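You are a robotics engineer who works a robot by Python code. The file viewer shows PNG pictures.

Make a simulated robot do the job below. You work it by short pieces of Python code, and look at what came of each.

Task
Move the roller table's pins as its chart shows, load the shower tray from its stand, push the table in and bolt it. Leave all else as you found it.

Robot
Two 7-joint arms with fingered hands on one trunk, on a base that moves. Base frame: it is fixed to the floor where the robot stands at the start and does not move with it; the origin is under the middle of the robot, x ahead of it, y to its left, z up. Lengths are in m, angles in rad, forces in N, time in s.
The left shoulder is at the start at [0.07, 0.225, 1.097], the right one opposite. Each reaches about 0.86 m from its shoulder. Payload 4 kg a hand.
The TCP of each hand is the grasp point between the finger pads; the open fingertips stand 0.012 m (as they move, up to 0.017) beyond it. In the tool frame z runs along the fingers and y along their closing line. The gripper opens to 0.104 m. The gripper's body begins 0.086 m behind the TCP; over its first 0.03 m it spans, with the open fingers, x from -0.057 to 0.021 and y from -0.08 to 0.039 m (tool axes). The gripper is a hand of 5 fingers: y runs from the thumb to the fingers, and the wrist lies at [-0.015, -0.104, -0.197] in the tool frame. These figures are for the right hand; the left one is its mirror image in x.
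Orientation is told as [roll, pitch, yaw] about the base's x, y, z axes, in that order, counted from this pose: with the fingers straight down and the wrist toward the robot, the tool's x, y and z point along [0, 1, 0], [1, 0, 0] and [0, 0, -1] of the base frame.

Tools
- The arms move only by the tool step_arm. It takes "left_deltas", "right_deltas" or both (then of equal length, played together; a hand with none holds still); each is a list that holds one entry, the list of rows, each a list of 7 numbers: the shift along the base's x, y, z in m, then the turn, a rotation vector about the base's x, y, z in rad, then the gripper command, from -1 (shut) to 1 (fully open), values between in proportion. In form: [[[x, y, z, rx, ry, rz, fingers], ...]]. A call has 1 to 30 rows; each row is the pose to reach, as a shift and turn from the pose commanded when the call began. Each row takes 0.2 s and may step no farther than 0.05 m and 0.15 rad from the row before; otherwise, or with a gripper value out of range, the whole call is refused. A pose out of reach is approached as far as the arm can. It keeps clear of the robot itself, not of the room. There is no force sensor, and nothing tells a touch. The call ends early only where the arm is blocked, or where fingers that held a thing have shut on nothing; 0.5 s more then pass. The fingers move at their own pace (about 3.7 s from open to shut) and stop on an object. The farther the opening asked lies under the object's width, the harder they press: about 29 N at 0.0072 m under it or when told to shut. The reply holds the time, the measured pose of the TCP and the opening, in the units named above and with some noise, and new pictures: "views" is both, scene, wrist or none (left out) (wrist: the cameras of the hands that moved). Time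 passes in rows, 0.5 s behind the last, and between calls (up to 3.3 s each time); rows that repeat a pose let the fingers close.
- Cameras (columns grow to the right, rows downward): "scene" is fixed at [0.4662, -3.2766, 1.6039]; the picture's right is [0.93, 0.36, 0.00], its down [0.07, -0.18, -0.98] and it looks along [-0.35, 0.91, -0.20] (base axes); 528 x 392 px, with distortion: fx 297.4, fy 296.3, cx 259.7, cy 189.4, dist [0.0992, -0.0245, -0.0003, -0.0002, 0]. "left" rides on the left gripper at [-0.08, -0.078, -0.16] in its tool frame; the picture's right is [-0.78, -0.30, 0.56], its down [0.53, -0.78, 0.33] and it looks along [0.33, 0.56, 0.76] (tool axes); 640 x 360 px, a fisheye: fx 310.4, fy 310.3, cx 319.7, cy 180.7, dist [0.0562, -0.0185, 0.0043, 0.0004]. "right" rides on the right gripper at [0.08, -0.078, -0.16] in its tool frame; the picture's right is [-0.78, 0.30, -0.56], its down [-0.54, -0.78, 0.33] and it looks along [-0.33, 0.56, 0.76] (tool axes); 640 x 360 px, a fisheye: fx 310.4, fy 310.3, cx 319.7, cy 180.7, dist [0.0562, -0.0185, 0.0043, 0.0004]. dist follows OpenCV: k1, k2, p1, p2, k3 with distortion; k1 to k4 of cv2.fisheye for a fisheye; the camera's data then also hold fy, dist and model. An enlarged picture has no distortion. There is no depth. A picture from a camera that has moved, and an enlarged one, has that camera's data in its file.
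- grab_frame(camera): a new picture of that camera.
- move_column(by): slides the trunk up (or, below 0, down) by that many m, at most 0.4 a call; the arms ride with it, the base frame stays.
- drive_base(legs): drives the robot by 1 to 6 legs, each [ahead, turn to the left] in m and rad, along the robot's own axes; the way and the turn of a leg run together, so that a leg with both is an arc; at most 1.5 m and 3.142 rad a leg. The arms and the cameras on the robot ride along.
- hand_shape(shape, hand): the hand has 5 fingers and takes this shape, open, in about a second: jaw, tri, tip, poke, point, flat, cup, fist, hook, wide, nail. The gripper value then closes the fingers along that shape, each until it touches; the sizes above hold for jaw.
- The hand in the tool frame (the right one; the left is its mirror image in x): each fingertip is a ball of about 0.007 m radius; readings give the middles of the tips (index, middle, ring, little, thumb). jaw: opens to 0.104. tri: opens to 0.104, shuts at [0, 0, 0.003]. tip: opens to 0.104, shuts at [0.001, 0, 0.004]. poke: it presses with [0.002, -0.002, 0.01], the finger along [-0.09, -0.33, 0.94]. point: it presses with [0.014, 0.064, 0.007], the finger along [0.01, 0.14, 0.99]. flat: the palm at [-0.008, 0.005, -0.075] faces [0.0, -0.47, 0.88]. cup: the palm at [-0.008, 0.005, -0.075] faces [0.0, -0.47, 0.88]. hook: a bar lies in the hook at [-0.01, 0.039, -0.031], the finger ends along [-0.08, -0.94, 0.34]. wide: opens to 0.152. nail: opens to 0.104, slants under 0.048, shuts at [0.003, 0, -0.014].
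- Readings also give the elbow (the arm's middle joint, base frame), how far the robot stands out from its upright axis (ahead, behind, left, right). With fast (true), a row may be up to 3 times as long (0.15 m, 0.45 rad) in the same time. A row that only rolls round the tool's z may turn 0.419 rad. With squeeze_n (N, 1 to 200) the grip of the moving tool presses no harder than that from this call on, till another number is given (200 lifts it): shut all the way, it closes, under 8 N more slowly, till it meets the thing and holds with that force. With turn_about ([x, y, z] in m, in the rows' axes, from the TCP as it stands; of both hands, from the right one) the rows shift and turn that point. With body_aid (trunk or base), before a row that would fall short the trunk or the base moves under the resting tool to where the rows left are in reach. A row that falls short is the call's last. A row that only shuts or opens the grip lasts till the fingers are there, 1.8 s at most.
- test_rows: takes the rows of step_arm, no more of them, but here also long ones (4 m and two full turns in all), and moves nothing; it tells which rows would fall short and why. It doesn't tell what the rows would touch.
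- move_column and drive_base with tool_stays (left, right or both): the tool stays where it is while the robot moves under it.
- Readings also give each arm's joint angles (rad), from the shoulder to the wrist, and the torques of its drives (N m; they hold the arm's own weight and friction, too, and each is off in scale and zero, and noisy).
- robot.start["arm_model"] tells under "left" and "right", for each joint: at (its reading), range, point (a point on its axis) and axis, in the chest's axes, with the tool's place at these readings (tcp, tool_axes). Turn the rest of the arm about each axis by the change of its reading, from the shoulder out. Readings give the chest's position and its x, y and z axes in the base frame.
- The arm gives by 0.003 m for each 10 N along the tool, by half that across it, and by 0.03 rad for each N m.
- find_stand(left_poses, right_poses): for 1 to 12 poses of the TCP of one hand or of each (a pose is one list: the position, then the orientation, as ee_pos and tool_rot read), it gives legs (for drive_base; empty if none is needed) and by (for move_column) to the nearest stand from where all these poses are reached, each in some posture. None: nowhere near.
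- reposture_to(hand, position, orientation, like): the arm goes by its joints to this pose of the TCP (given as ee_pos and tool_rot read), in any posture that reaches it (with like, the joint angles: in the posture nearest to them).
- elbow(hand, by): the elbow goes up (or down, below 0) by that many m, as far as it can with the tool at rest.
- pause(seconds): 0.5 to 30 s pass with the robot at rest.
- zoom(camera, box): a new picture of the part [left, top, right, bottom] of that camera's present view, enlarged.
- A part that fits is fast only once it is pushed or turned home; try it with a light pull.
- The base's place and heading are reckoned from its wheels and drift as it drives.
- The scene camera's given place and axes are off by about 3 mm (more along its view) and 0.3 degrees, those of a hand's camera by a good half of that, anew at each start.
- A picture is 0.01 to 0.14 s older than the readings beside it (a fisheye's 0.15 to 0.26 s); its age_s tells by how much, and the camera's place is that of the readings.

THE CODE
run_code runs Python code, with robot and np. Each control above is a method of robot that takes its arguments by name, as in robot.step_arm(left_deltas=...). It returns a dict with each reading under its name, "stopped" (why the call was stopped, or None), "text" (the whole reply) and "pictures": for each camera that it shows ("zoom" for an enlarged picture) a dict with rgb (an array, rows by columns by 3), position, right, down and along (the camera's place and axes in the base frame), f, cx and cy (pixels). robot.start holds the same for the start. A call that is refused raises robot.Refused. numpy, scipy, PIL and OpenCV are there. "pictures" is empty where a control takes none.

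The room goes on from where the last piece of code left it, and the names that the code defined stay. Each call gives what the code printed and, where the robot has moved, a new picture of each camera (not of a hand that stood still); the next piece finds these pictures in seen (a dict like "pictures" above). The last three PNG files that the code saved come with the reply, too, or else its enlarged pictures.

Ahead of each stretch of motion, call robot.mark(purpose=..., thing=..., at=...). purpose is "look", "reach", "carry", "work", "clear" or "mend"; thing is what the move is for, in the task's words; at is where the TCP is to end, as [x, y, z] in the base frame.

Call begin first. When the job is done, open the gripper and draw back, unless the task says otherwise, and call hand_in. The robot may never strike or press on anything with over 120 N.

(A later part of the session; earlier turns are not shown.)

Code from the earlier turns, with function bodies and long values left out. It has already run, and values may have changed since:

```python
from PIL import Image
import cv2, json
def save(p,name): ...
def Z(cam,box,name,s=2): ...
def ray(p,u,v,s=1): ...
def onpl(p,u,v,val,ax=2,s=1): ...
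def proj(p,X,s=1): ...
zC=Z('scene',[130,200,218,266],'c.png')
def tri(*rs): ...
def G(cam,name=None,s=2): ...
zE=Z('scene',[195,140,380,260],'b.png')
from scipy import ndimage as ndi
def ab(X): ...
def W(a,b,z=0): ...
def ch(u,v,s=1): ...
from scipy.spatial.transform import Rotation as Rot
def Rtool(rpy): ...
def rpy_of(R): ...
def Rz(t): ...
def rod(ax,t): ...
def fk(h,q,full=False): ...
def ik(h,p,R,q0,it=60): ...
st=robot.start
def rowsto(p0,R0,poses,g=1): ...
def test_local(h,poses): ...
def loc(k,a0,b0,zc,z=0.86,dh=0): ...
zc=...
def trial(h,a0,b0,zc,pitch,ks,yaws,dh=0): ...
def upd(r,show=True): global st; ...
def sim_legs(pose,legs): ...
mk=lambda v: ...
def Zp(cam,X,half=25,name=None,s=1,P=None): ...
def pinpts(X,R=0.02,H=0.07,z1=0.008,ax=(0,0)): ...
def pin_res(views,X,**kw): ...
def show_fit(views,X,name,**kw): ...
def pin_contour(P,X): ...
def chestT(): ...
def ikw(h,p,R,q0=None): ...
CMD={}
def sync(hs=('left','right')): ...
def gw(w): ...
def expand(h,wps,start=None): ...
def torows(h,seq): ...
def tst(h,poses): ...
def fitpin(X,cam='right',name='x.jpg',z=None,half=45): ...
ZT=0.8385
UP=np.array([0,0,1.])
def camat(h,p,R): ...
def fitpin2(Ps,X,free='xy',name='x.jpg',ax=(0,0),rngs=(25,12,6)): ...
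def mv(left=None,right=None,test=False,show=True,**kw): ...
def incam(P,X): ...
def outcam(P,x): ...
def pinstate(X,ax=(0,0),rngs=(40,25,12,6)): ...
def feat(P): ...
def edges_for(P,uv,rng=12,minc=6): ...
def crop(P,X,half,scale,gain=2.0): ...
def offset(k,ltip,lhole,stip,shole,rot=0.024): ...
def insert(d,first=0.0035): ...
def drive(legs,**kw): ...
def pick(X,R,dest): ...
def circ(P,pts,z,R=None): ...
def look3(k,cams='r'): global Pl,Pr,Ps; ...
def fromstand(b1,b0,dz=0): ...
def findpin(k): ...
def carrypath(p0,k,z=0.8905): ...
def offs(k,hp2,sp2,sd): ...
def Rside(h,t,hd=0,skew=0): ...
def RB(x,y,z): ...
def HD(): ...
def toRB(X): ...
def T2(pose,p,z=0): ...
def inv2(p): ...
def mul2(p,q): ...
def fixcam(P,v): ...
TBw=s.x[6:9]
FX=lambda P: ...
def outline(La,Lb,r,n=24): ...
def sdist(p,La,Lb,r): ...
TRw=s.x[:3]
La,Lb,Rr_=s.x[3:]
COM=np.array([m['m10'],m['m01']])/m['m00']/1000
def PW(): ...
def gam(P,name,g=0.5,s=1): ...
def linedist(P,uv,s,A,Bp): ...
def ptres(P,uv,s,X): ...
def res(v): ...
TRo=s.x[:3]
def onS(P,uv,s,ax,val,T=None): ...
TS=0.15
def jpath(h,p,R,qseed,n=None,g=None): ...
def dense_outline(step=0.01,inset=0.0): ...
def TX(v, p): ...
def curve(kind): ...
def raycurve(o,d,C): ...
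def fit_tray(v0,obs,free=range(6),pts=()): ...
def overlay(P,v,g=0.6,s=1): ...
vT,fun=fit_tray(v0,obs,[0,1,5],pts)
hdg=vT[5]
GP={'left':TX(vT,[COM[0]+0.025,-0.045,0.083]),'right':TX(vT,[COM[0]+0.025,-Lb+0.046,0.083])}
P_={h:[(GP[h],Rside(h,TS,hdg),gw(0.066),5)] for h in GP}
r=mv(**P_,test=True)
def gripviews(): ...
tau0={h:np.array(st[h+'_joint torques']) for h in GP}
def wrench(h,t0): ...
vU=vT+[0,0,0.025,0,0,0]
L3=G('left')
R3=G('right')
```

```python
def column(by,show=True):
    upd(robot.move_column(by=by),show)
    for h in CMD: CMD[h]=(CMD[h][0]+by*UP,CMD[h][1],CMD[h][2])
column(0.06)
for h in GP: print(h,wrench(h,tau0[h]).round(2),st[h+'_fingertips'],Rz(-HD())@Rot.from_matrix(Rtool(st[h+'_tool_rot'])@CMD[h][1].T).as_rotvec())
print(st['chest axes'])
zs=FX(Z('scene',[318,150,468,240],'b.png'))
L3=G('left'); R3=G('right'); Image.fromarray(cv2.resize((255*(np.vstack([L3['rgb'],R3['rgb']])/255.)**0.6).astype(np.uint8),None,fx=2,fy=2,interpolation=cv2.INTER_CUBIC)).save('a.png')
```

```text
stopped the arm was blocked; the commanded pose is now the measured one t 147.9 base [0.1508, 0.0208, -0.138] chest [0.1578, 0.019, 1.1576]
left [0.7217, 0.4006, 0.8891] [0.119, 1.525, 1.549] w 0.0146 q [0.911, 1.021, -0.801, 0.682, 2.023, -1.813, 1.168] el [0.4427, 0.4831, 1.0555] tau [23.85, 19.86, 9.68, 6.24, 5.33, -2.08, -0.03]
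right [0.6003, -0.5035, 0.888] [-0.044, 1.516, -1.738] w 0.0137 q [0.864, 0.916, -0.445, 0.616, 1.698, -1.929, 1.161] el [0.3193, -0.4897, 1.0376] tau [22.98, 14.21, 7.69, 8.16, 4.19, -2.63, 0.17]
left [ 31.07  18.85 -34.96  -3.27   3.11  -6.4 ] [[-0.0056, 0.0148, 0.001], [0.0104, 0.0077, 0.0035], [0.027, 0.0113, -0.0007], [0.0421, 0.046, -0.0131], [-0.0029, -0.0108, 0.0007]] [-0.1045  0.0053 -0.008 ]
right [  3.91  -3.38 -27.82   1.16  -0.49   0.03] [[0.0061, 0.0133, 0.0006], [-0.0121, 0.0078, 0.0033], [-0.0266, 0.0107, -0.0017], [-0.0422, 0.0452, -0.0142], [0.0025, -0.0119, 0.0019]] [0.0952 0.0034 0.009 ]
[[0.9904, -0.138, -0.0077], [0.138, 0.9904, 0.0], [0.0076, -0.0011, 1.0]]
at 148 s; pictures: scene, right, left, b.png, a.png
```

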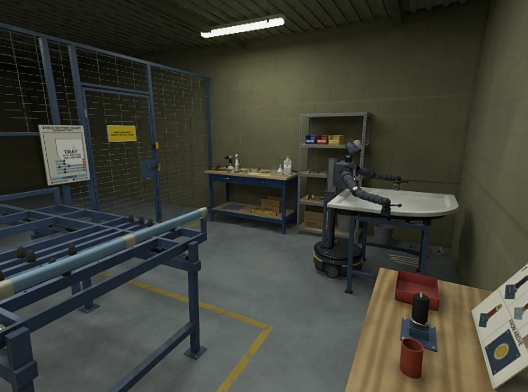

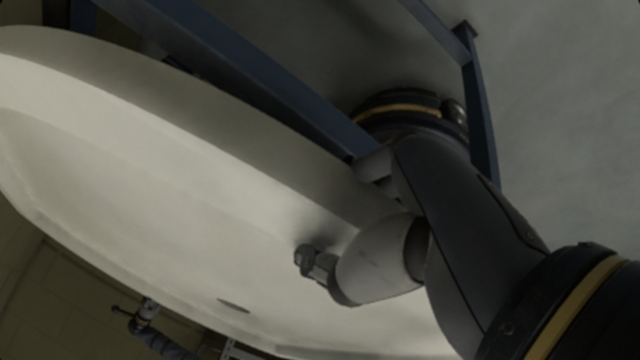

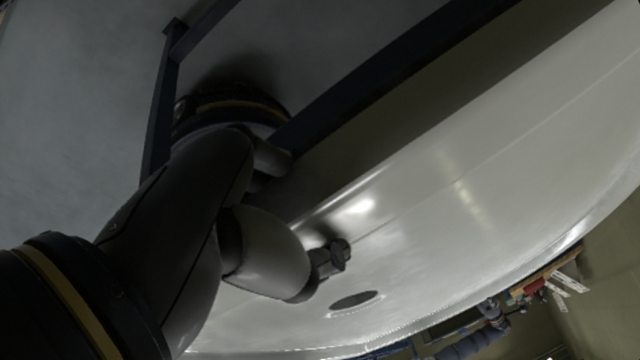

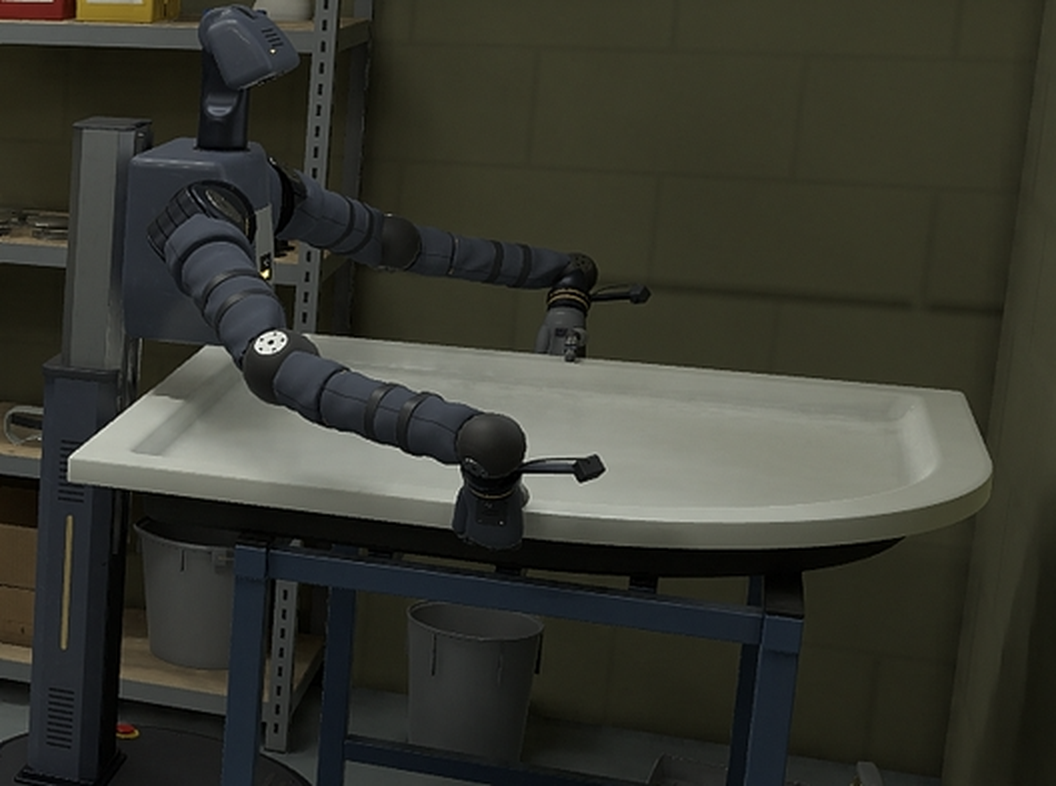

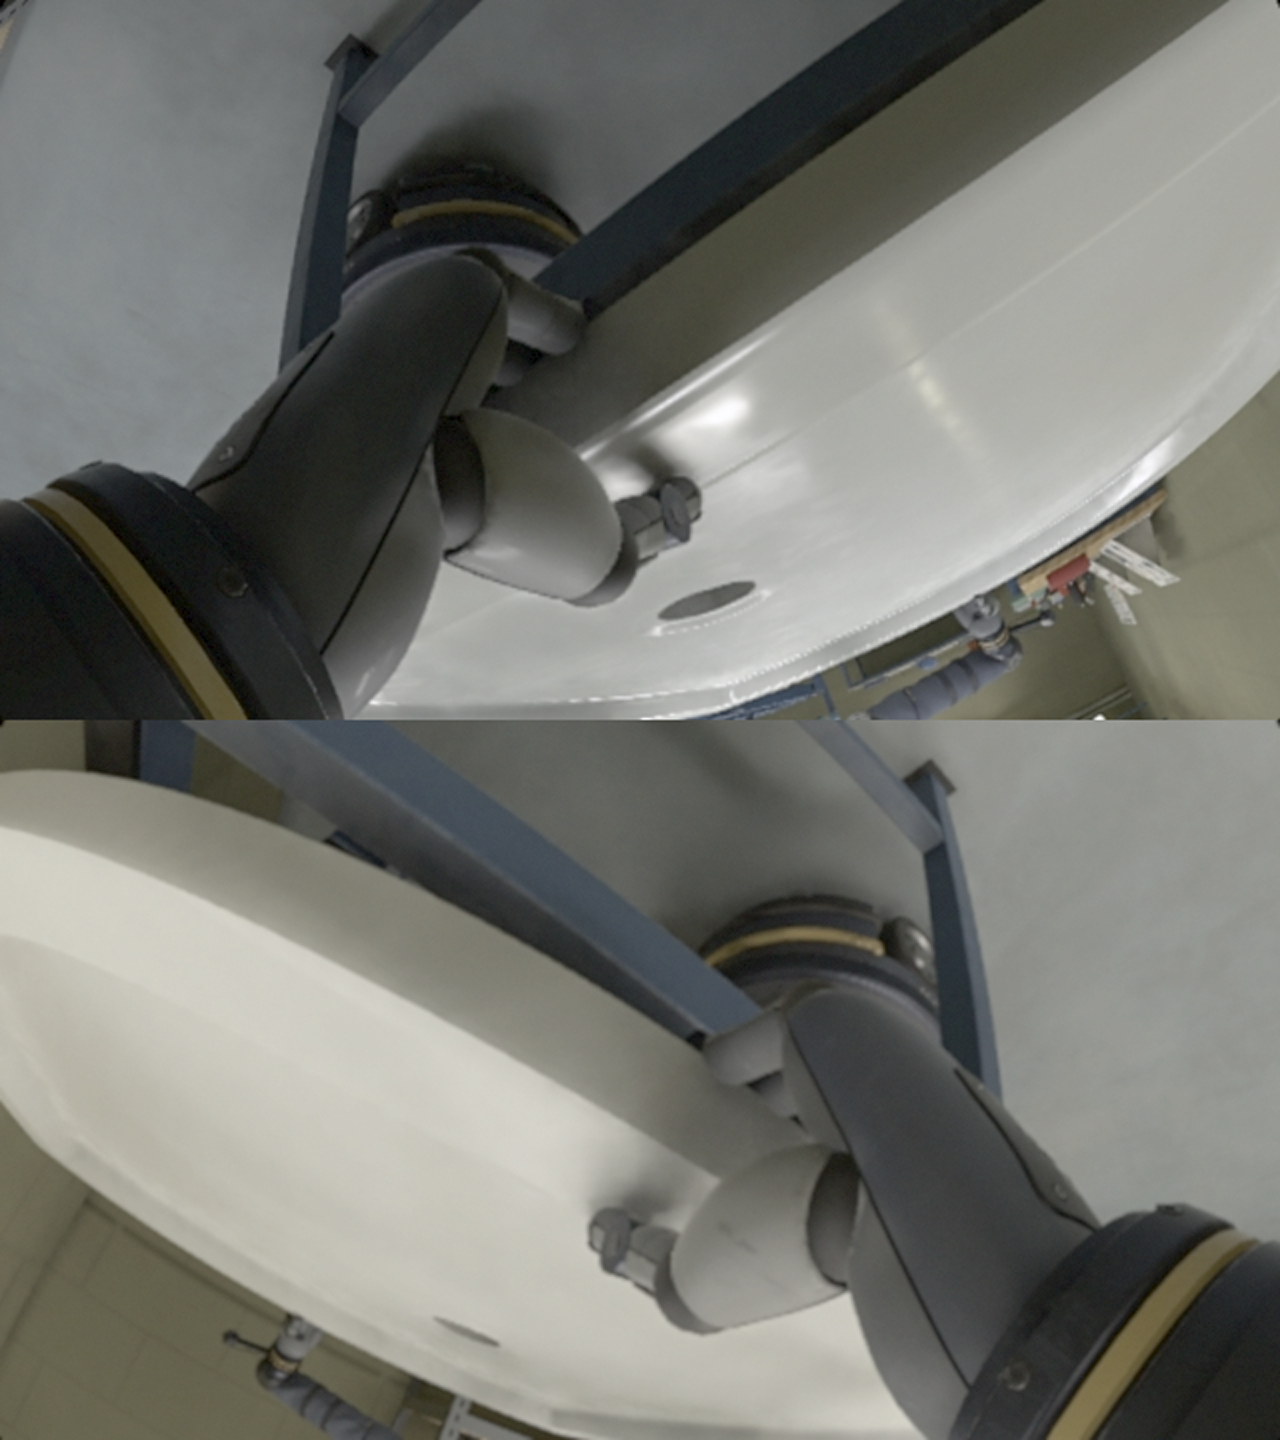

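```python
sync()
FW=Rz(HD())@np.array([1.,0,0])
def both(dp=(0,0,0),roll=0.0,n=3,pitch=0.0,yaw=0.0,about=None,**kw):
    Rh_=Rz(HD()); dR=Rot.from_rotvec(Rh_@np.array([0,pitch,yaw])).as_matrix()
    c=(CMD['left'][0]+CMD['right'][0])/2 if about is None else about
    return mv(**{h:[(c+dR@(CMD[h][0]-c)+Rh_@np.array(dp,float),dR@Rot.from_rotvec(Rh_@np.array([s_*roll,0,0])).as_matrix()@CMD[h][1],None,n)] for h,s_ in (('left',1),('right',-1))},**kw)
def loads():
    for h in GP: print(h,'RB',toRB(st[h+'_ee_pos']),'dtau',(np.array(st[h+'_joint torques'])-tau0[h]).round(1),'rot',(Rz(-HD())@Rot.from_matrix(Rtool(st[h+'_tool_rot'])@Rside(h,TS,HD()).T).as_rotvec()).round(3),'fy',[t[1] for t in st[h+'_fingertips']])
    print('tilt',st['chest axes'][0][2],'chest',st['chest position'])
robot.mark(purpose='carry',thing='shower tray',at=list(map(float,T2(TRo,[-0.05,-0.68],0.885))))
both((0,0,0.014),roll=0.04,n=5); loads()
n1=Z('scene',[322,165,412,232],'a.png',1); n2=Z('scene',[380,165,470,232],'b.png',1)
```

```text
149.4 left [0.7211, 0.4021, 0.8928] err [ -0.6   1.5 -10.3] rerr [-0.019  0.004  0.007] w 0.0157 q [0.89, 1.059, -0.791, 0.756, 2.032, -1.789, 1.208] el [0.4315, 0.4913, 1.0593] tau [34.29, 22.71, 15.63, 7.83, 9.33, -2.27, -0.15]
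149.4 right [0.6016, -0.5026, 0.8937] err [ 1.3  0.9 -8.3] rerr [ 0.024 -0.002 -0.   ] w 0.0144 q [0.841, 0.937, -0.431, 0.677, 1.71, -1.925, 1.199] el [0.3129, -0.4922, 1.0337] tau [31.33, 17.75, 13.23, 11.87, 7.0, -2.46, 0.48]
left RB [0.5126 0.4562 0.8928] dtau [22.1 11.7 12.1  4.7  9.2 -2.2 -0.1] rot [-0.084  0.007  0.005] fy [0.0167, 0.0088, 0.0132, 0.0471, -0.0095]
right RB [ 0.5187 -0.4564  0.8937] dtau [19.4  7.8 10.3  8.1  6.5 -2.5  0.2] rot [0.079 0.004 0.015] fy [0.0145, 0.0085, 0.0127, 0.0481, -0.0119]
tilt -0.0105 chest [0.1603, 0.0194, 1.1575]
at 149 s; pictures: scene, right, left, a.png, b.png
```

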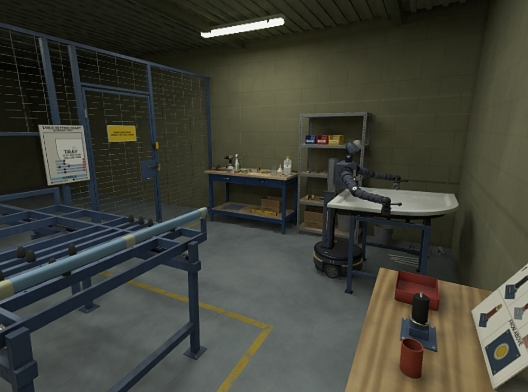

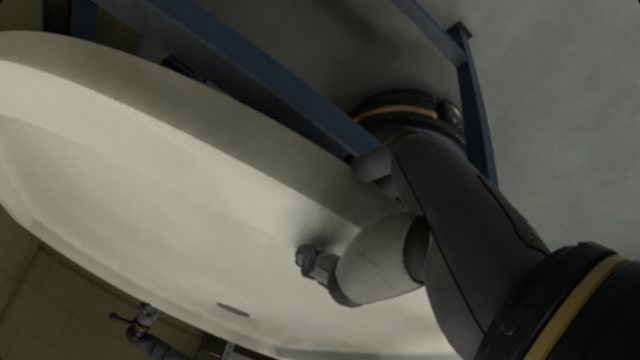

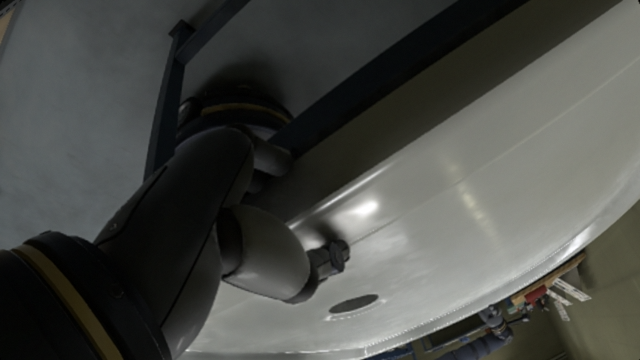

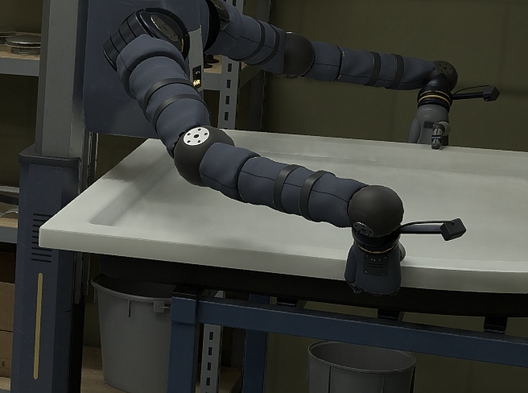

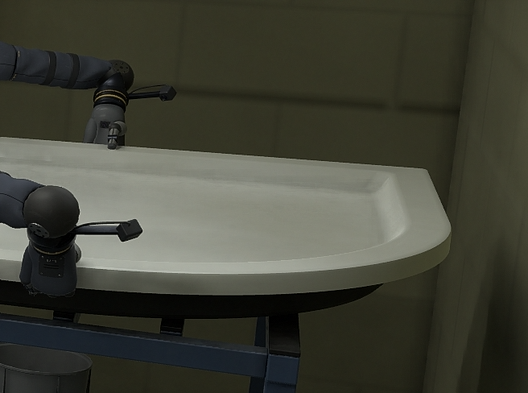

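```python
both((0,0,0.02),roll=0.02,pitch=0.025,n=6); loads()
n1=Z('scene',[322,165,412,232],'a.png',1); n2=Z('scene',[380,165,470,232],'b.png',1)
```

```text
151.1 left [0.7233, 0.4012, 0.9119] err [  1.6   0.6 -11.3] rerr [-0.028  0.005  0.007] w 0.0173 q [0.929, 1.07, -0.789, 0.777, 2.016, -1.826, 1.264] el [0.4321, 0.492, 1.0664] tau [35.95, 23.26, 15.96, 7.7, 9.52, -2.14, 0.09]
151.1 right [0.6011, -0.5029, 0.9127] err [ 0.8  0.6 -9.2] rerr [ 0.034 -0.016  0.002] w 0.0145 q [0.857, 0.956, -0.424, 0.726, 1.714, -1.953, 1.257] el [0.3146, -0.4944, 1.0419] tau [31.43, 18.93, 13.4, 11.84, 6.69, -2.19, 0.92]
left RB [0.5148 0.4556 0.9119] dtau [23.8 12.2 12.4  4.6  9.3 -2.   0.1] rot [-0.074  0.032  0.005] fy [0.0164, 0.0115, 0.0177, 0.0539, -0.0094]
right RB [ 0.5182 -0.4568  0.9127] dtau [19.5  9.  10.5  8.1  6.2 -2.2  0.7] rot [0.071 0.017 0.017] fy [0.0146, 0.0085, 0.0159, 0.0523, -0.0107]
tilt -0.0112 chest [0.1611, 0.0193, 1.1581]
at 151 s; pictures: scene, right, left, a.png, b.png
```

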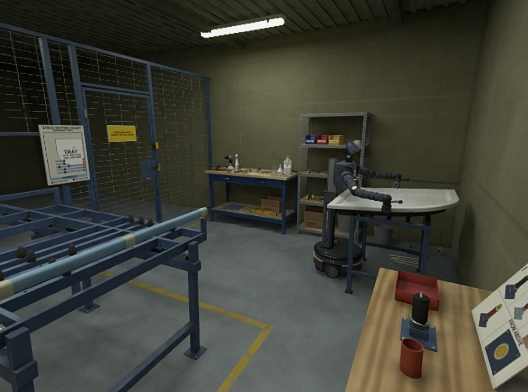

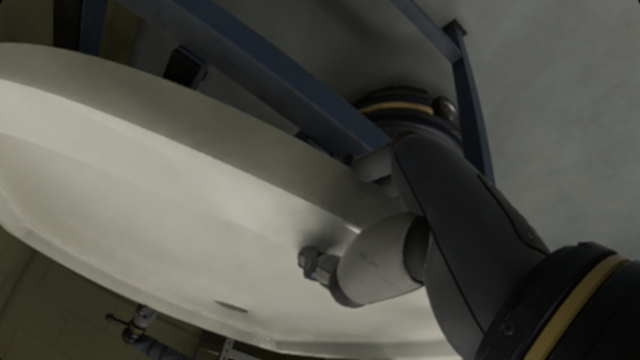

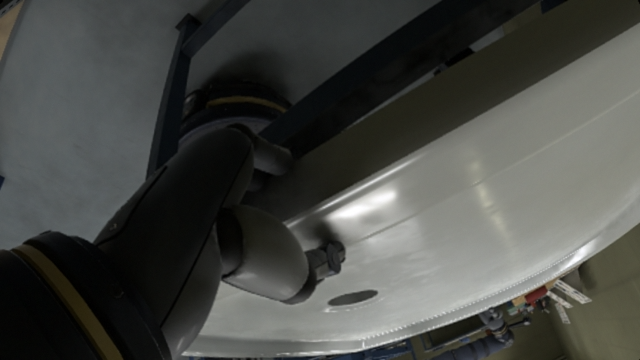

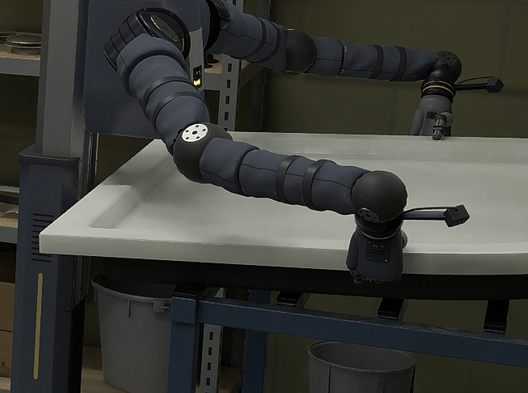

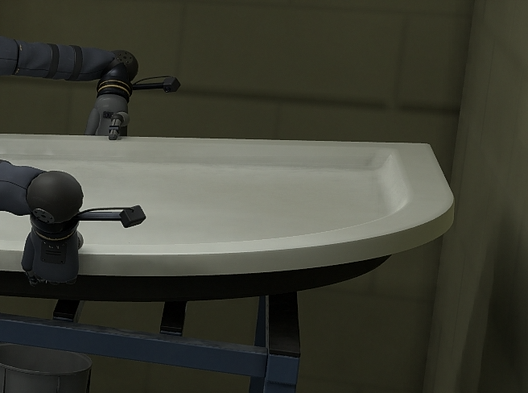

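```python
both((0,0,0.0),pitch=0.06,n=5); loads()
n1=Z('scene',[322,165,412,232],'a.png',1); n2=Z('scene',[380,165,470,232],'b.png',1)
```

```text
152.6 left [0.7215, 0.4011, 0.9123] err [ -0.3   0.5 -11. ] rerr [-0.032 -0.008 -0.005] w 0.0168 q [0.967, 1.042, -0.808, 0.726, 1.984, -1.876, 1.274] el [0.4412, 0.4872, 1.0668] tau [35.93, 22.97, 15.0, 6.86, 8.73, -2.28, 0.39]
152.6 right [0.6012, -0.5031, 0.9124] err [ 1.   0.4 -9.4] rerr [ 0.032 -0.009 -0.003] w 0.0159 q [0.929, 0.949, -0.532, 0.66, 1.737, -1.977, 1.271] el [0.3218, -0.4913, 1.0514] tau [32.43, 17.21, 12.81, 10.83, 6.39, -2.73, 0.41]
left RB [0.5132 0.4552 0.9123] dtau [23.8 11.9 11.5  3.8  8.6 -2.2  0.4] rot [-0.075  0.078 -0.007] fy [0.0163, 0.0115, 0.0199, 0.0558, -0.0098]
right RB [ 0.5184 -0.4569  0.9124] dtau [20.5  7.2  9.9  7.   5.8 -2.7  0.2] rot [0.069 0.084 0.012] fy [0.0146, 0.0109, 0.0208, 0.0553, -0.0108]
tilt -0.0109 chest [0.1604, 0.0189, 1.1565]
at 153 s; pictures: scene, right, left, a.png, b.png
```

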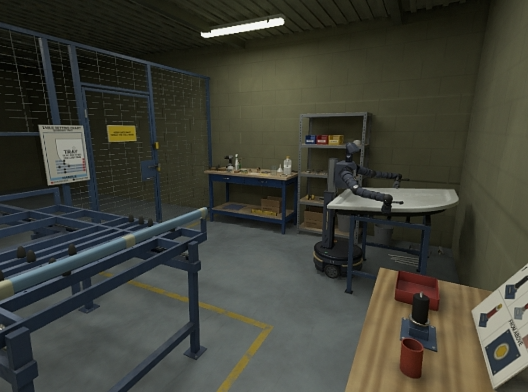

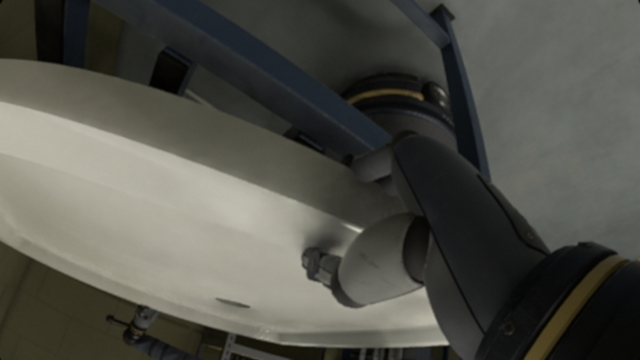

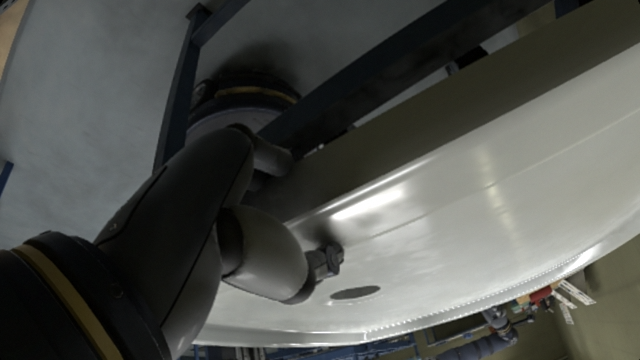

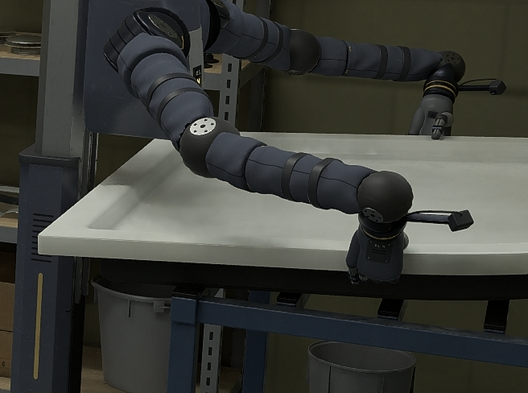

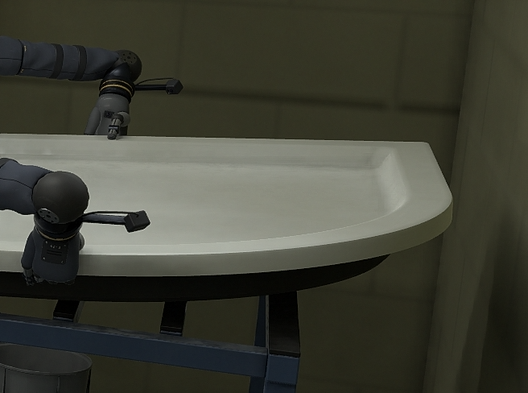

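```python
robot.mark(purpose='mend',thing='shower tray',at=list(map(float,GP['left']-0.016*FW)))
both((-0.006,0,-0.048),pitch=-0.085,n=10); loads()
mv(left=[(None,None,gw(0.05),1)],right=[(None,None,gw(0.05),1)]); loads()
L3=G('left'); R3=G('right'); Image.fromarray(np.vstack([overlay(L3,vT,s=2),overlay(R3,vT,s=2)])).save('a.png')
```

```text
155.1 left [0.7155, 0.4027, 0.886] err [-0.3  1.3 10.9] rerr [-0.003 -0.004  0.01 ] w 0.0158 q [0.871, 1.056, -0.78, 0.773, 1.997, -1.763, 1.21] el [0.4322, 0.4931, 1.0558] tau [10.72, 16.52, 2.36, 4.64, -0.4, -1.71, -0.28]
155.1 right [0.5961, -0.5022, 0.8866] err [ 1.7  0.5 12.6] rerr [ 0.006 -0.005  0.   ] w 0.0149 q [0.831, 0.958, -0.501, 0.705, 1.745, -1.873, 1.196] el [0.3095, -0.4986, 1.0369] tau [9.67, 12.78, 1.69, 3.79, -0.21, -1.54, 0.01]
left RB [0.5068 0.456  0.886 ] dtau [-1.4  5.5 -1.2  1.5 -0.6 -1.6 -0.3] rot [-0.047  0.001  0.007] fy [0.014, 0.0064, 0.0118, 0.0469, -0.013]
right RB [ 0.513  -0.4568  0.8866] dtau [-2.3  2.8 -1.2  0.  -0.8 -1.5 -0.2] rot [ 0.042 -0.001  0.015] fy [0.0121, 0.0063, 0.0132, 0.0386, -0.0137]
tilt -0.0041 chest [0.154, 0.0204, 1.159]
156.7 left [0.7104, 0.4044, 0.8856] err [-5.4  3.  10.5] rerr [ 0.045 -0.011  0.002] w 0.0509 q [0.862, 1.082, -0.785, 0.833, 1.976, -1.735, 1.237] el [0.4213, 0.5001, 1.0592] tau [13.39, 13.88, 4.95, 3.34, 1.52, -0.24, 0.06]
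156.7 right [0.5917, -0.5012, 0.887] err [-2.7  1.5 13. ] rerr [-0.039  0.002 -0.002] w 0.0512 q [0.808, 0.981, -0.499, 0.771, 1.735, -1.85, 1.232] el [0.299, -0.4967, 1.0391] tau [11.7, 11.72, 3.69, 2.76, 1.05, -0.09, 0.16]
left RB [0.5016 0.4569 0.8856] dtau [ 1.2  2.8  1.4  0.2  1.3 -0.1  0.1] rot [0.002 0.001 0.   ] fy [0.0314, 0.0326, 0.0327, 0.0476, -0.0329]
right RB [ 0.5086 -0.4564  0.887 ] dtau [-0.2  1.8  0.8 -1.   0.5 -0.1 -0.1] rot [-0.004  0.001  0.013] fy [0.0321, 0.0325, 0.0319, 0.0468, -0.0339]
tilt -0.0004 chest [0.1494, 0.0213, 1.1578]
at 157 s; pictures: scene, right, left, a.png
```

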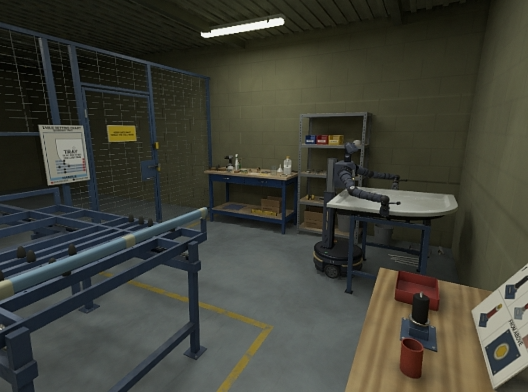

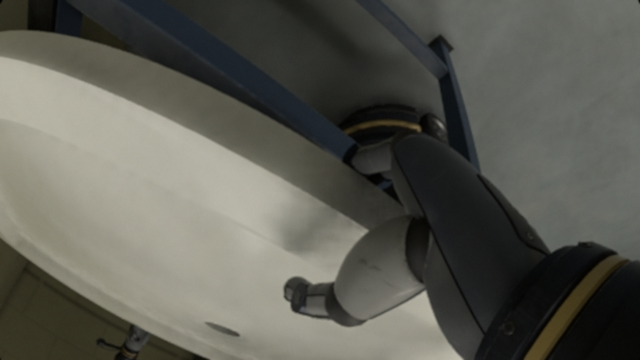

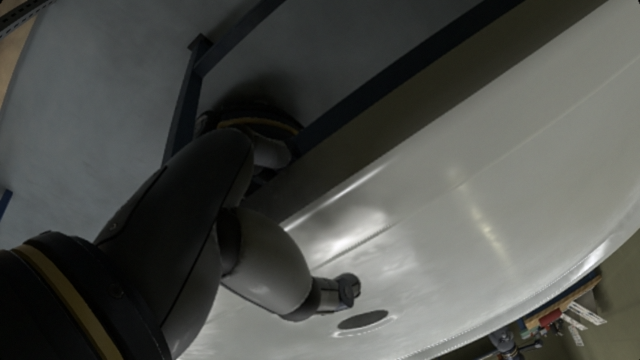

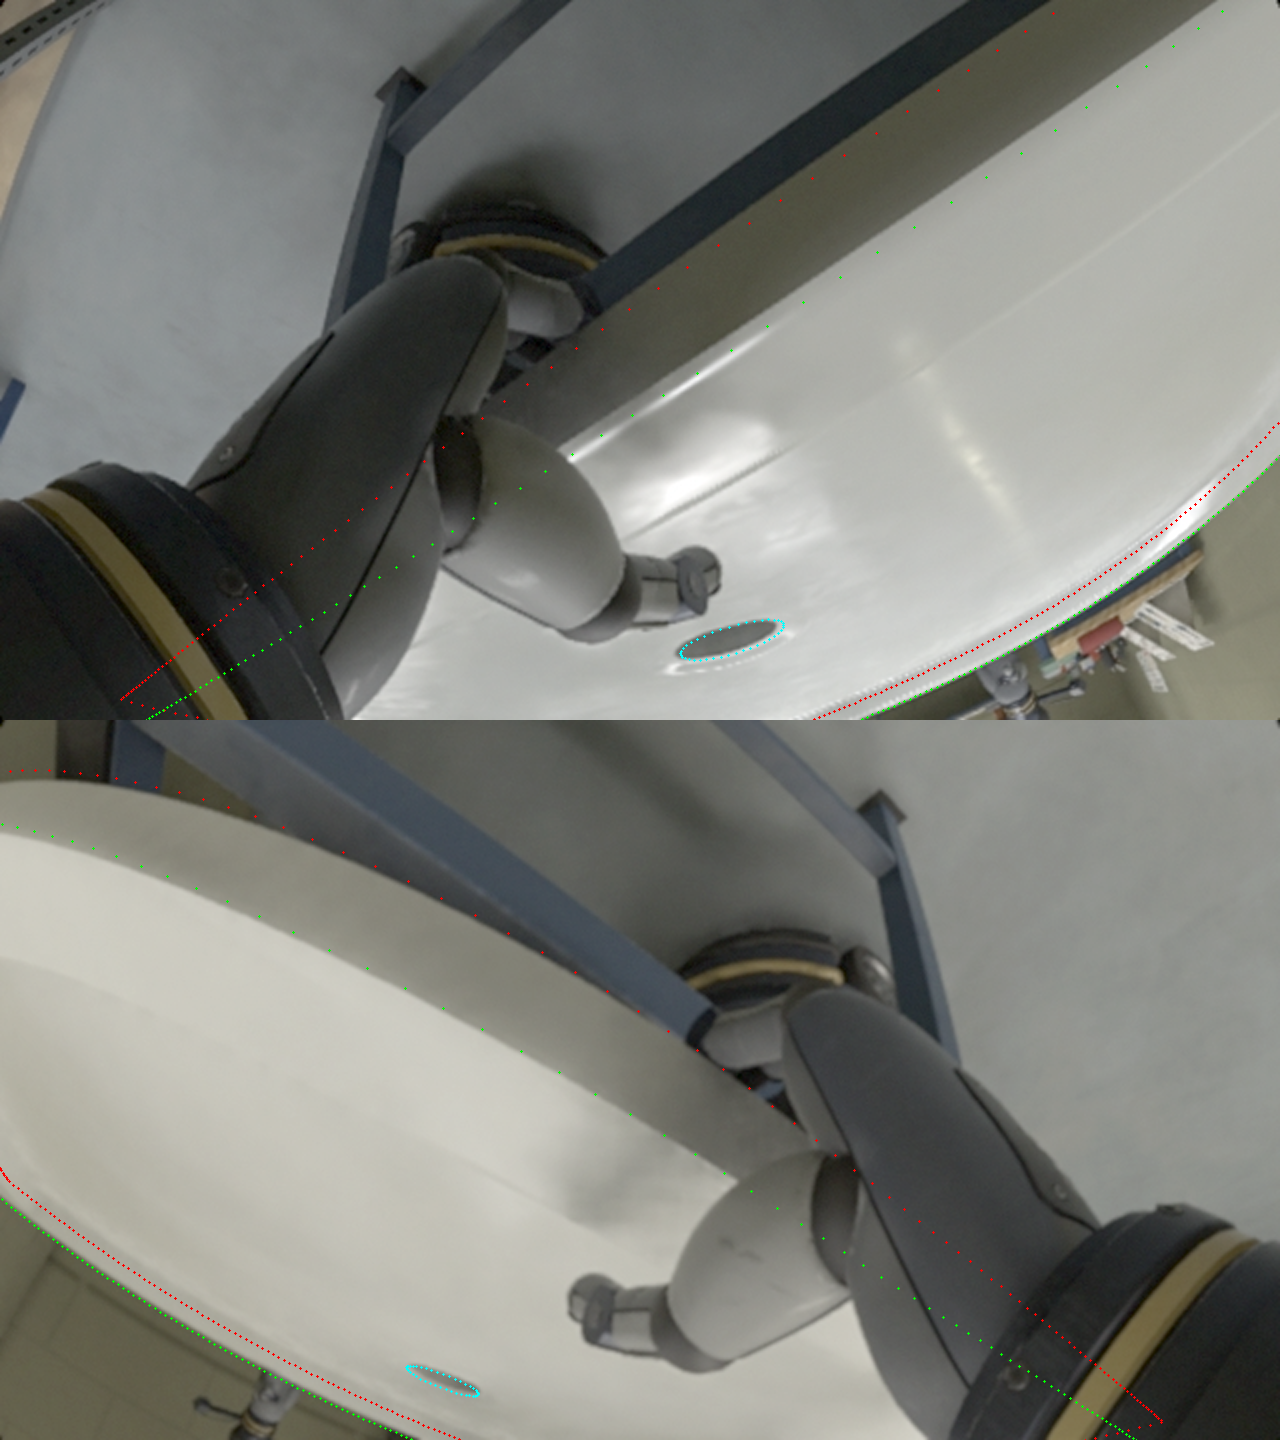

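```python
HM=np.zeros((360,640),np.uint8)
cv2.fillPoly(HM,[np.array([(0,235),(90,215),(165,140),(240,115),(305,140),(305,175),(270,205),(315,245),(350,240),(375,275),(365,312),(310,325),(225,300),(190,360),(0,360)])],1)
HMASK={'left':HM,'right':HM[:,::-1]}
def tray_edges(P,cam,v,rng):
    im=cv2.GaussianBlur(np.sqrt(np.asarray(P['rgb']).astype(np.float32)[...,0]),(0,0),0.8); out=[]
    for k in 'std':
        C=TX(v,curve(k)); step=5 if k!='d' else 12
        idx=np.arange(2,len(C)-2,step); X=C[idx]; tg3=C[idx+1]-C[idx-1]
        nout=np.cross(UP,tg3); facing=((P['position']-X)*nout).sum(1)>0
        keep=facing if k=='s' else (~facing if k=='t' else np.ones(len(X),bool))
        keep&=(X-P['position'])@P['along']>0.03
        uv=proj(P,X); t2=proj(P,C[idx+1])-proj(P,C[idx-1]); n=np.stack([t2[:,1],-t2[:,0]],1); n/=np.linalg.norm(n,axis=1)[:,None]+1e-9
        ref=proj(P,X+[0,0,0.003 if k=='s' else -0.003])-uv if k!='d' else uv-uv.mean(0)
        n*=np.sign((n*ref).sum(1))[:,None]
        t=np.arange(-rng,rng+0.01,0.25); E=[]; last=None
        for p,nn,kp in zip(uv,n,keep):
            if not kp or not(3<p[0]<636 and 3<p[1]<356) or HMASK[cam][int(p[1]),int(p[0])]: continue
            if k!='d' and last is not None and np.linalg.norm(p-last)<12: continue
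            q=p+t[:,None]*nn; val=ndi.map_coordinates(im,[q[:,1],q[:,0]],order=1,mode='nearest'); g=val[6:]-val[:-6]
            g=g/(val[:-6]+2); i=g.argmax()
            if g[i]>0.04 and 0<i<len(g)-1: E.append(tuple(q[i+3])); last=p
        out.append((P,1,k,E))
    return out
def autotray(v0,free=range(6),rngs=(10,5,2.5),name='a.png',extra=(),pts=()):
    Ps={c:G(c) for c in ('left','right')}; v=np.array(v0,float)
    for rng in rngs:
        obs=sum([tray_edges(P,c,v,rng) for c,P in Ps.items()],[])
        v,fun=fit_tray(v,obs+list(extra),free,pts)
    if name:
        ims=[]
        for c,P in Ps.items():
            im=overlay(P,v,s=1)
            for Q,_,k,E in obs:
                if Q is P:
                    for e in E: cv2.circle(im,(int(round(e[0])),int(round(e[1]))),1,(255,255,0),-1)
            ims.append(im)
        Image.fromarray(np.hstack(ims)).save(name)
    print('tray',v,'RB',toRB(v[:3]),'yaw rel',round(v[5]-HD(),4),'res',np.median(np.abs(fun)).round(2),[len(o[3]) for o in obs])
    return v
vs=[autotray(vT,[0,1,5]) for i in range(2)]; v6=autotray(vT)
```

```text
tray [ 0.6402 -0.0227  0.8     0.      0.     -0.1156] RB [0.4908 0.0243 0.8   ] yaw rel 0.0224 res 0.38 [9, 19, 10, 13, 18, 6]
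tray [ 0.6402 -0.0227  0.8     0.      0.     -0.116 ] RB [0.4908 0.0243 0.8   ] yaw rel 0.022 res 0.4 [10, 19, 10, 13, 18, 6]
tray [ 0.6361 -0.0248  0.7977 -0.0056 -0.0031 -0.1245] RB [0.487  0.0216 0.7977] yaw rel 0.0135 res 0.19 [15, 19, 16, 20, 18, 14]
at 157 s; pictures: a.png
```

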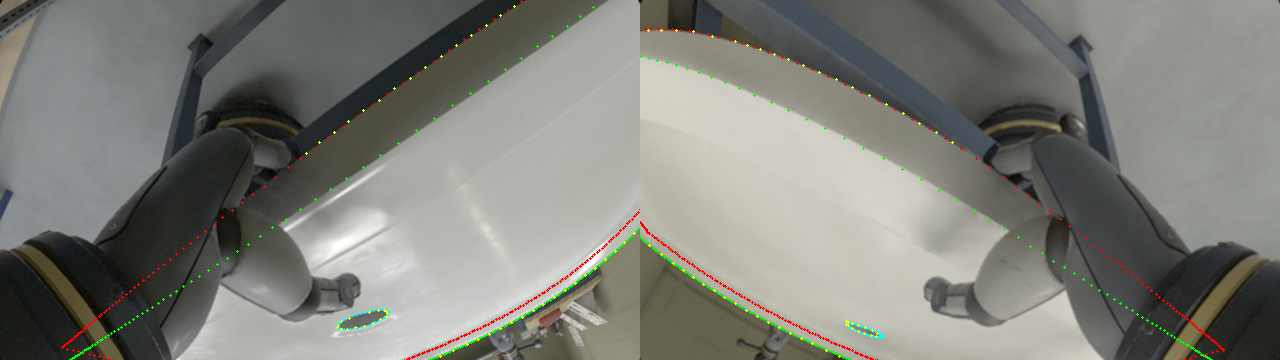

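```python
sync()
vT=np.r_[v6[:2],0.80,0,0,v6[5]-0.004]; hdg=vT[5]
GP={'left':TX(vT,[COM[0]+0.009,-0.052,0.083]),'right':TX(vT,[COM[0]+0.009,-Lb+0.053,0.083])}
mv(**{h:[(GP[h],Rside(h,TS,hdg),None,2),(None,None,-1,2)] for h in GP})
tau0={h:np.array(st[h+'_joint torques']) for h in GP}; loads()
robot.mark(purpose='carry',thing='shower tray',at=list(map(float,T2(TRo,[-0.05,-0.68],0.885))))
both((-0.008,0,0.048),roll=0.03,n=10); loads()
v=autotray(vT+[0,0,0.02,0,0,0],rngs=(20,10,5,2.5))
n2=Z('scene',[318,150,468,240],'b.png',1)
```

```text
160.6 left [0.7013, 0.3944, 0.8836] err [ 2.  -0.   0.6] rerr [-0.038 -0.002 -0.008] w 0.017 q [0.789, 1.115, -0.759, 0.911, 2.042, -1.7, 1.253] el [0.4087, 0.5062, 1.0589] tau [13.55, 12.21, 4.94, 4.27, 1.75, -0.53, 0.14]
160.6 right [0.5839, -0.4948, 0.8826] err [-0.6 -1.  -0.4] rerr [ 0.032 -0.006 -0.   ] w 0.0137 q [0.74, 0.998, -0.468, 0.819, 1.787, -1.836, 1.244] el [0.286, -0.4999, 1.0332] tau [11.55, 10.8, 3.95, 4.15, 1.0, -0.53, 0.12]
left RB [0.494  0.4458 0.8836] dtau [0. 0. 0. 0. 0. 0. 0.] rot [-0.037 -0.007  0.002] fy [0.0173, 0.005, 0.0134, 0.0503, -0.0152]
right RB [ 0.5    -0.4511  0.8826] dtau [0. 0. 0. 0. 0. 0. 0.] rot [ 0.032 -0.002  0.009] fy [0.0108, 0.0026, 0.008, 0.0388, -0.0163]
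tilt -0.0016 chest [0.152, 0.0208, 1.1583]
163.1 left [0.6979, 0.3956, 0.9093] err [  6.5   0.1 -21.7] rerr [-0.085  0.019 -0.002] w 0.0181 q [0.764, 1.183, -0.73, 1.002, 2.098, -1.716, 1.311] el [0.3916, 0.5142, 1.0669] tau [32.54, 26.15, 18.66, 8.24, 10.58, -1.45, 0.06]
163.1 right [0.5808, -0.4951, 0.9099] err [  4.2  -2.4 -21.1] rerr [ 0.073  0.012 -0.001] w 0.0155 q [0.712, 1.054, -0.428, 0.92, 1.841, -1.873, 1.333] el [0.2714, -0.5089, 1.0418] tau [29.64, 19.47, 16.41, 11.97, 7.91, -1.47, -0.15]
left RB [0.4904 0.4465 0.9093] dtau [19.  13.9 13.7  4.   8.8 -0.9 -0.1] rot [-0.057  0.007  0.008] fy [0.0191, 0.0066, 0.0136, 0.052, -0.0127]
right RB [ 0.497  -0.4518  0.9099] dtau [18.1  8.7 12.5  7.8  6.9 -0.9 -0.3] rot [0.041 0.022 0.009] fy [0.0152, 0.0069, 0.0123, 0.0327, -0.014]
tilt -0.0105 chest [0.1609, 0.0194, 1.1584]
tray [ 0.6292 -0.0235  0.8235 -0.0049  0.0272 -0.1337] RB [0.48   0.022  0.8235] yaw rel 0.0043 res 0.17 [12, 22, 11, 19, 21, 16]
at 163 s; pictures: scene, right, left, a.png, b.png
```

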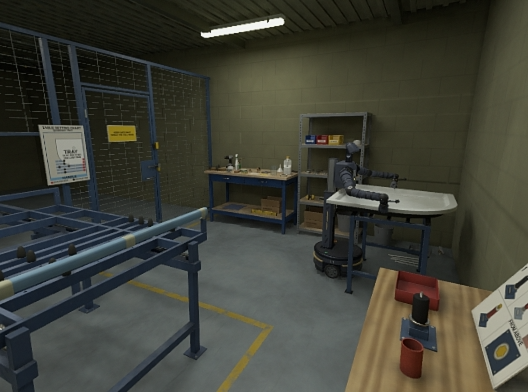

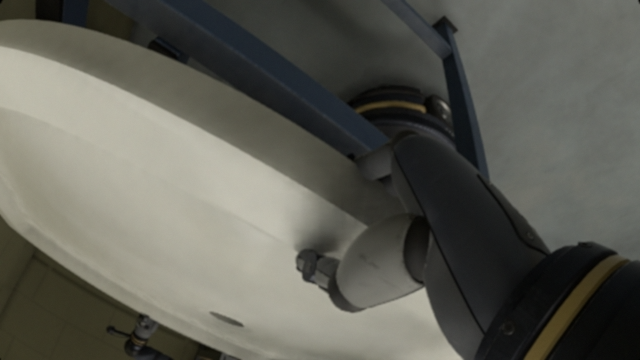

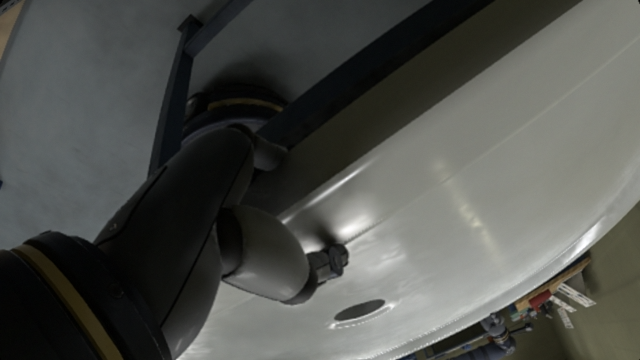

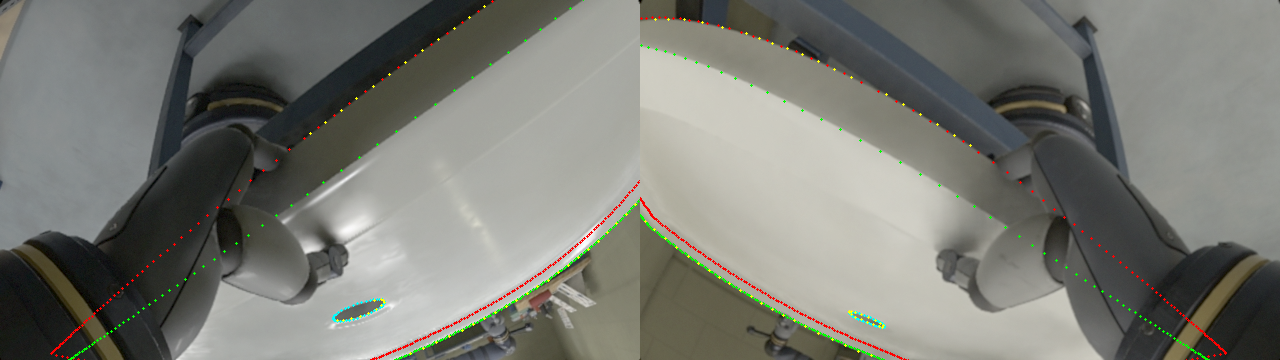

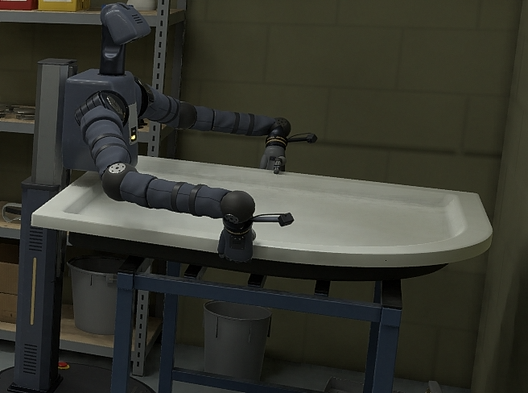

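```python
both((0.004,0,0.04),roll=0.02,pitch=-0.025,n=7); loads()
vC=autotray(v+[0.004,0,0.04,0,-0.025,0],rngs=(20,10,5,2.5))
iS=inv2(TRw); toS=lambda X:T2(iS,X,X[2])
zE2=FX(zE)
print('bench leg',toS(onpl(zE2,508,590,0,s=2)),'shelf legs',toS(onpl(zE2,592,586,0,s=2)),toS(onpl(zE2,922,642,0,s=2)))
print('handle end',toS(onpl(FX(zC),908,382,ZT,s=2)),T2(inv2(TBw),onpl(FX(zC),908,382,ZT,s=2)))
R5=seen['right']
for z in (0.75,0.8,0.85,0.9): print('wood',toS(onpl(FX(zc),260,112,z,s=2)))
```

```text
165.0 left [0.702, 0.3931, 0.9485] err [  6.7  -1.9 -22.4] rerr [-0.091  0.024 -0.001] w 0.0183 q [0.815, 1.216, -0.702, 1.058, 2.098, -1.745, 1.382] el [0.3917, 0.5236, 1.0815] tau [32.6, 25.17, 19.2, 8.41, 10.0, -0.73, 0.03]
165.0 right [0.5861, -0.4964, 0.9492] err [  5.6  -3.1 -21.9] rerr [ 0.084  0.016 -0.008] w 0.0155 q [0.763, 1.08, -0.408, 0.969, 1.848, -1.908, 1.401] el [0.273, -0.5126, 1.053] tau [29.9, 18.33, 16.51, 11.52, 7.58, -0.75, -0.09]
left RB [0.4949 0.4446 0.9485] dtau [19.  13.  14.3  4.1  8.2 -0.2 -0.1] rot [-0.044 -0.013  0.01 ] fy [0.0201, 0.0075, 0.0136, 0.052, -0.0127]
right RB [ 0.5025 -0.4524  0.9492] dtau [18.3  7.5 12.6  7.4  6.6 -0.2 -0.2] rot [0.031 0.003 0.001] fy [0.0163, 0.0069, 0.0123, 0.0327, -0.0142]
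tilt -0.0107 chest [0.161, 0.0192, 1.1584]
tray [ 0.6369 -0.0242  0.8612 -0.0033  0.0161 -0.1096] RB [0.4879 0.0223 0.8612] yaw rel 0.0284 res 0.27 [3, 21, 12, 19, 21, 15]
bench leg [-0.995   0.2765  0.    ] shelf legs [-0.8079  0.4117  0.    ] [0.0529 0.4209 0.    ]
handle end [-0.6191 -2.0528  0.8385] [-0.7002 -0.0833  0.    ]
Traceback (most recent call last):
  File "code79", line 9, in <module>
    for z in (0.75,0.8,0.85,0.9): print('wood',toS(onpl(FX(zc),260,112,z,s=2)))
                                                        ~~^^^^
  File "code61", line 22, in <lambda>
    FX=lambda P:fixcam(P,SC)
                ~~~~~~^^^^^^
  File "code61", line 14, in fixcam
    Q=dict(P); Rr=Rot.from_rotvec(v[:3])
TypeError: 'float' object is not iterable
at 165 s; pictures: scene, right, left, a.png
```

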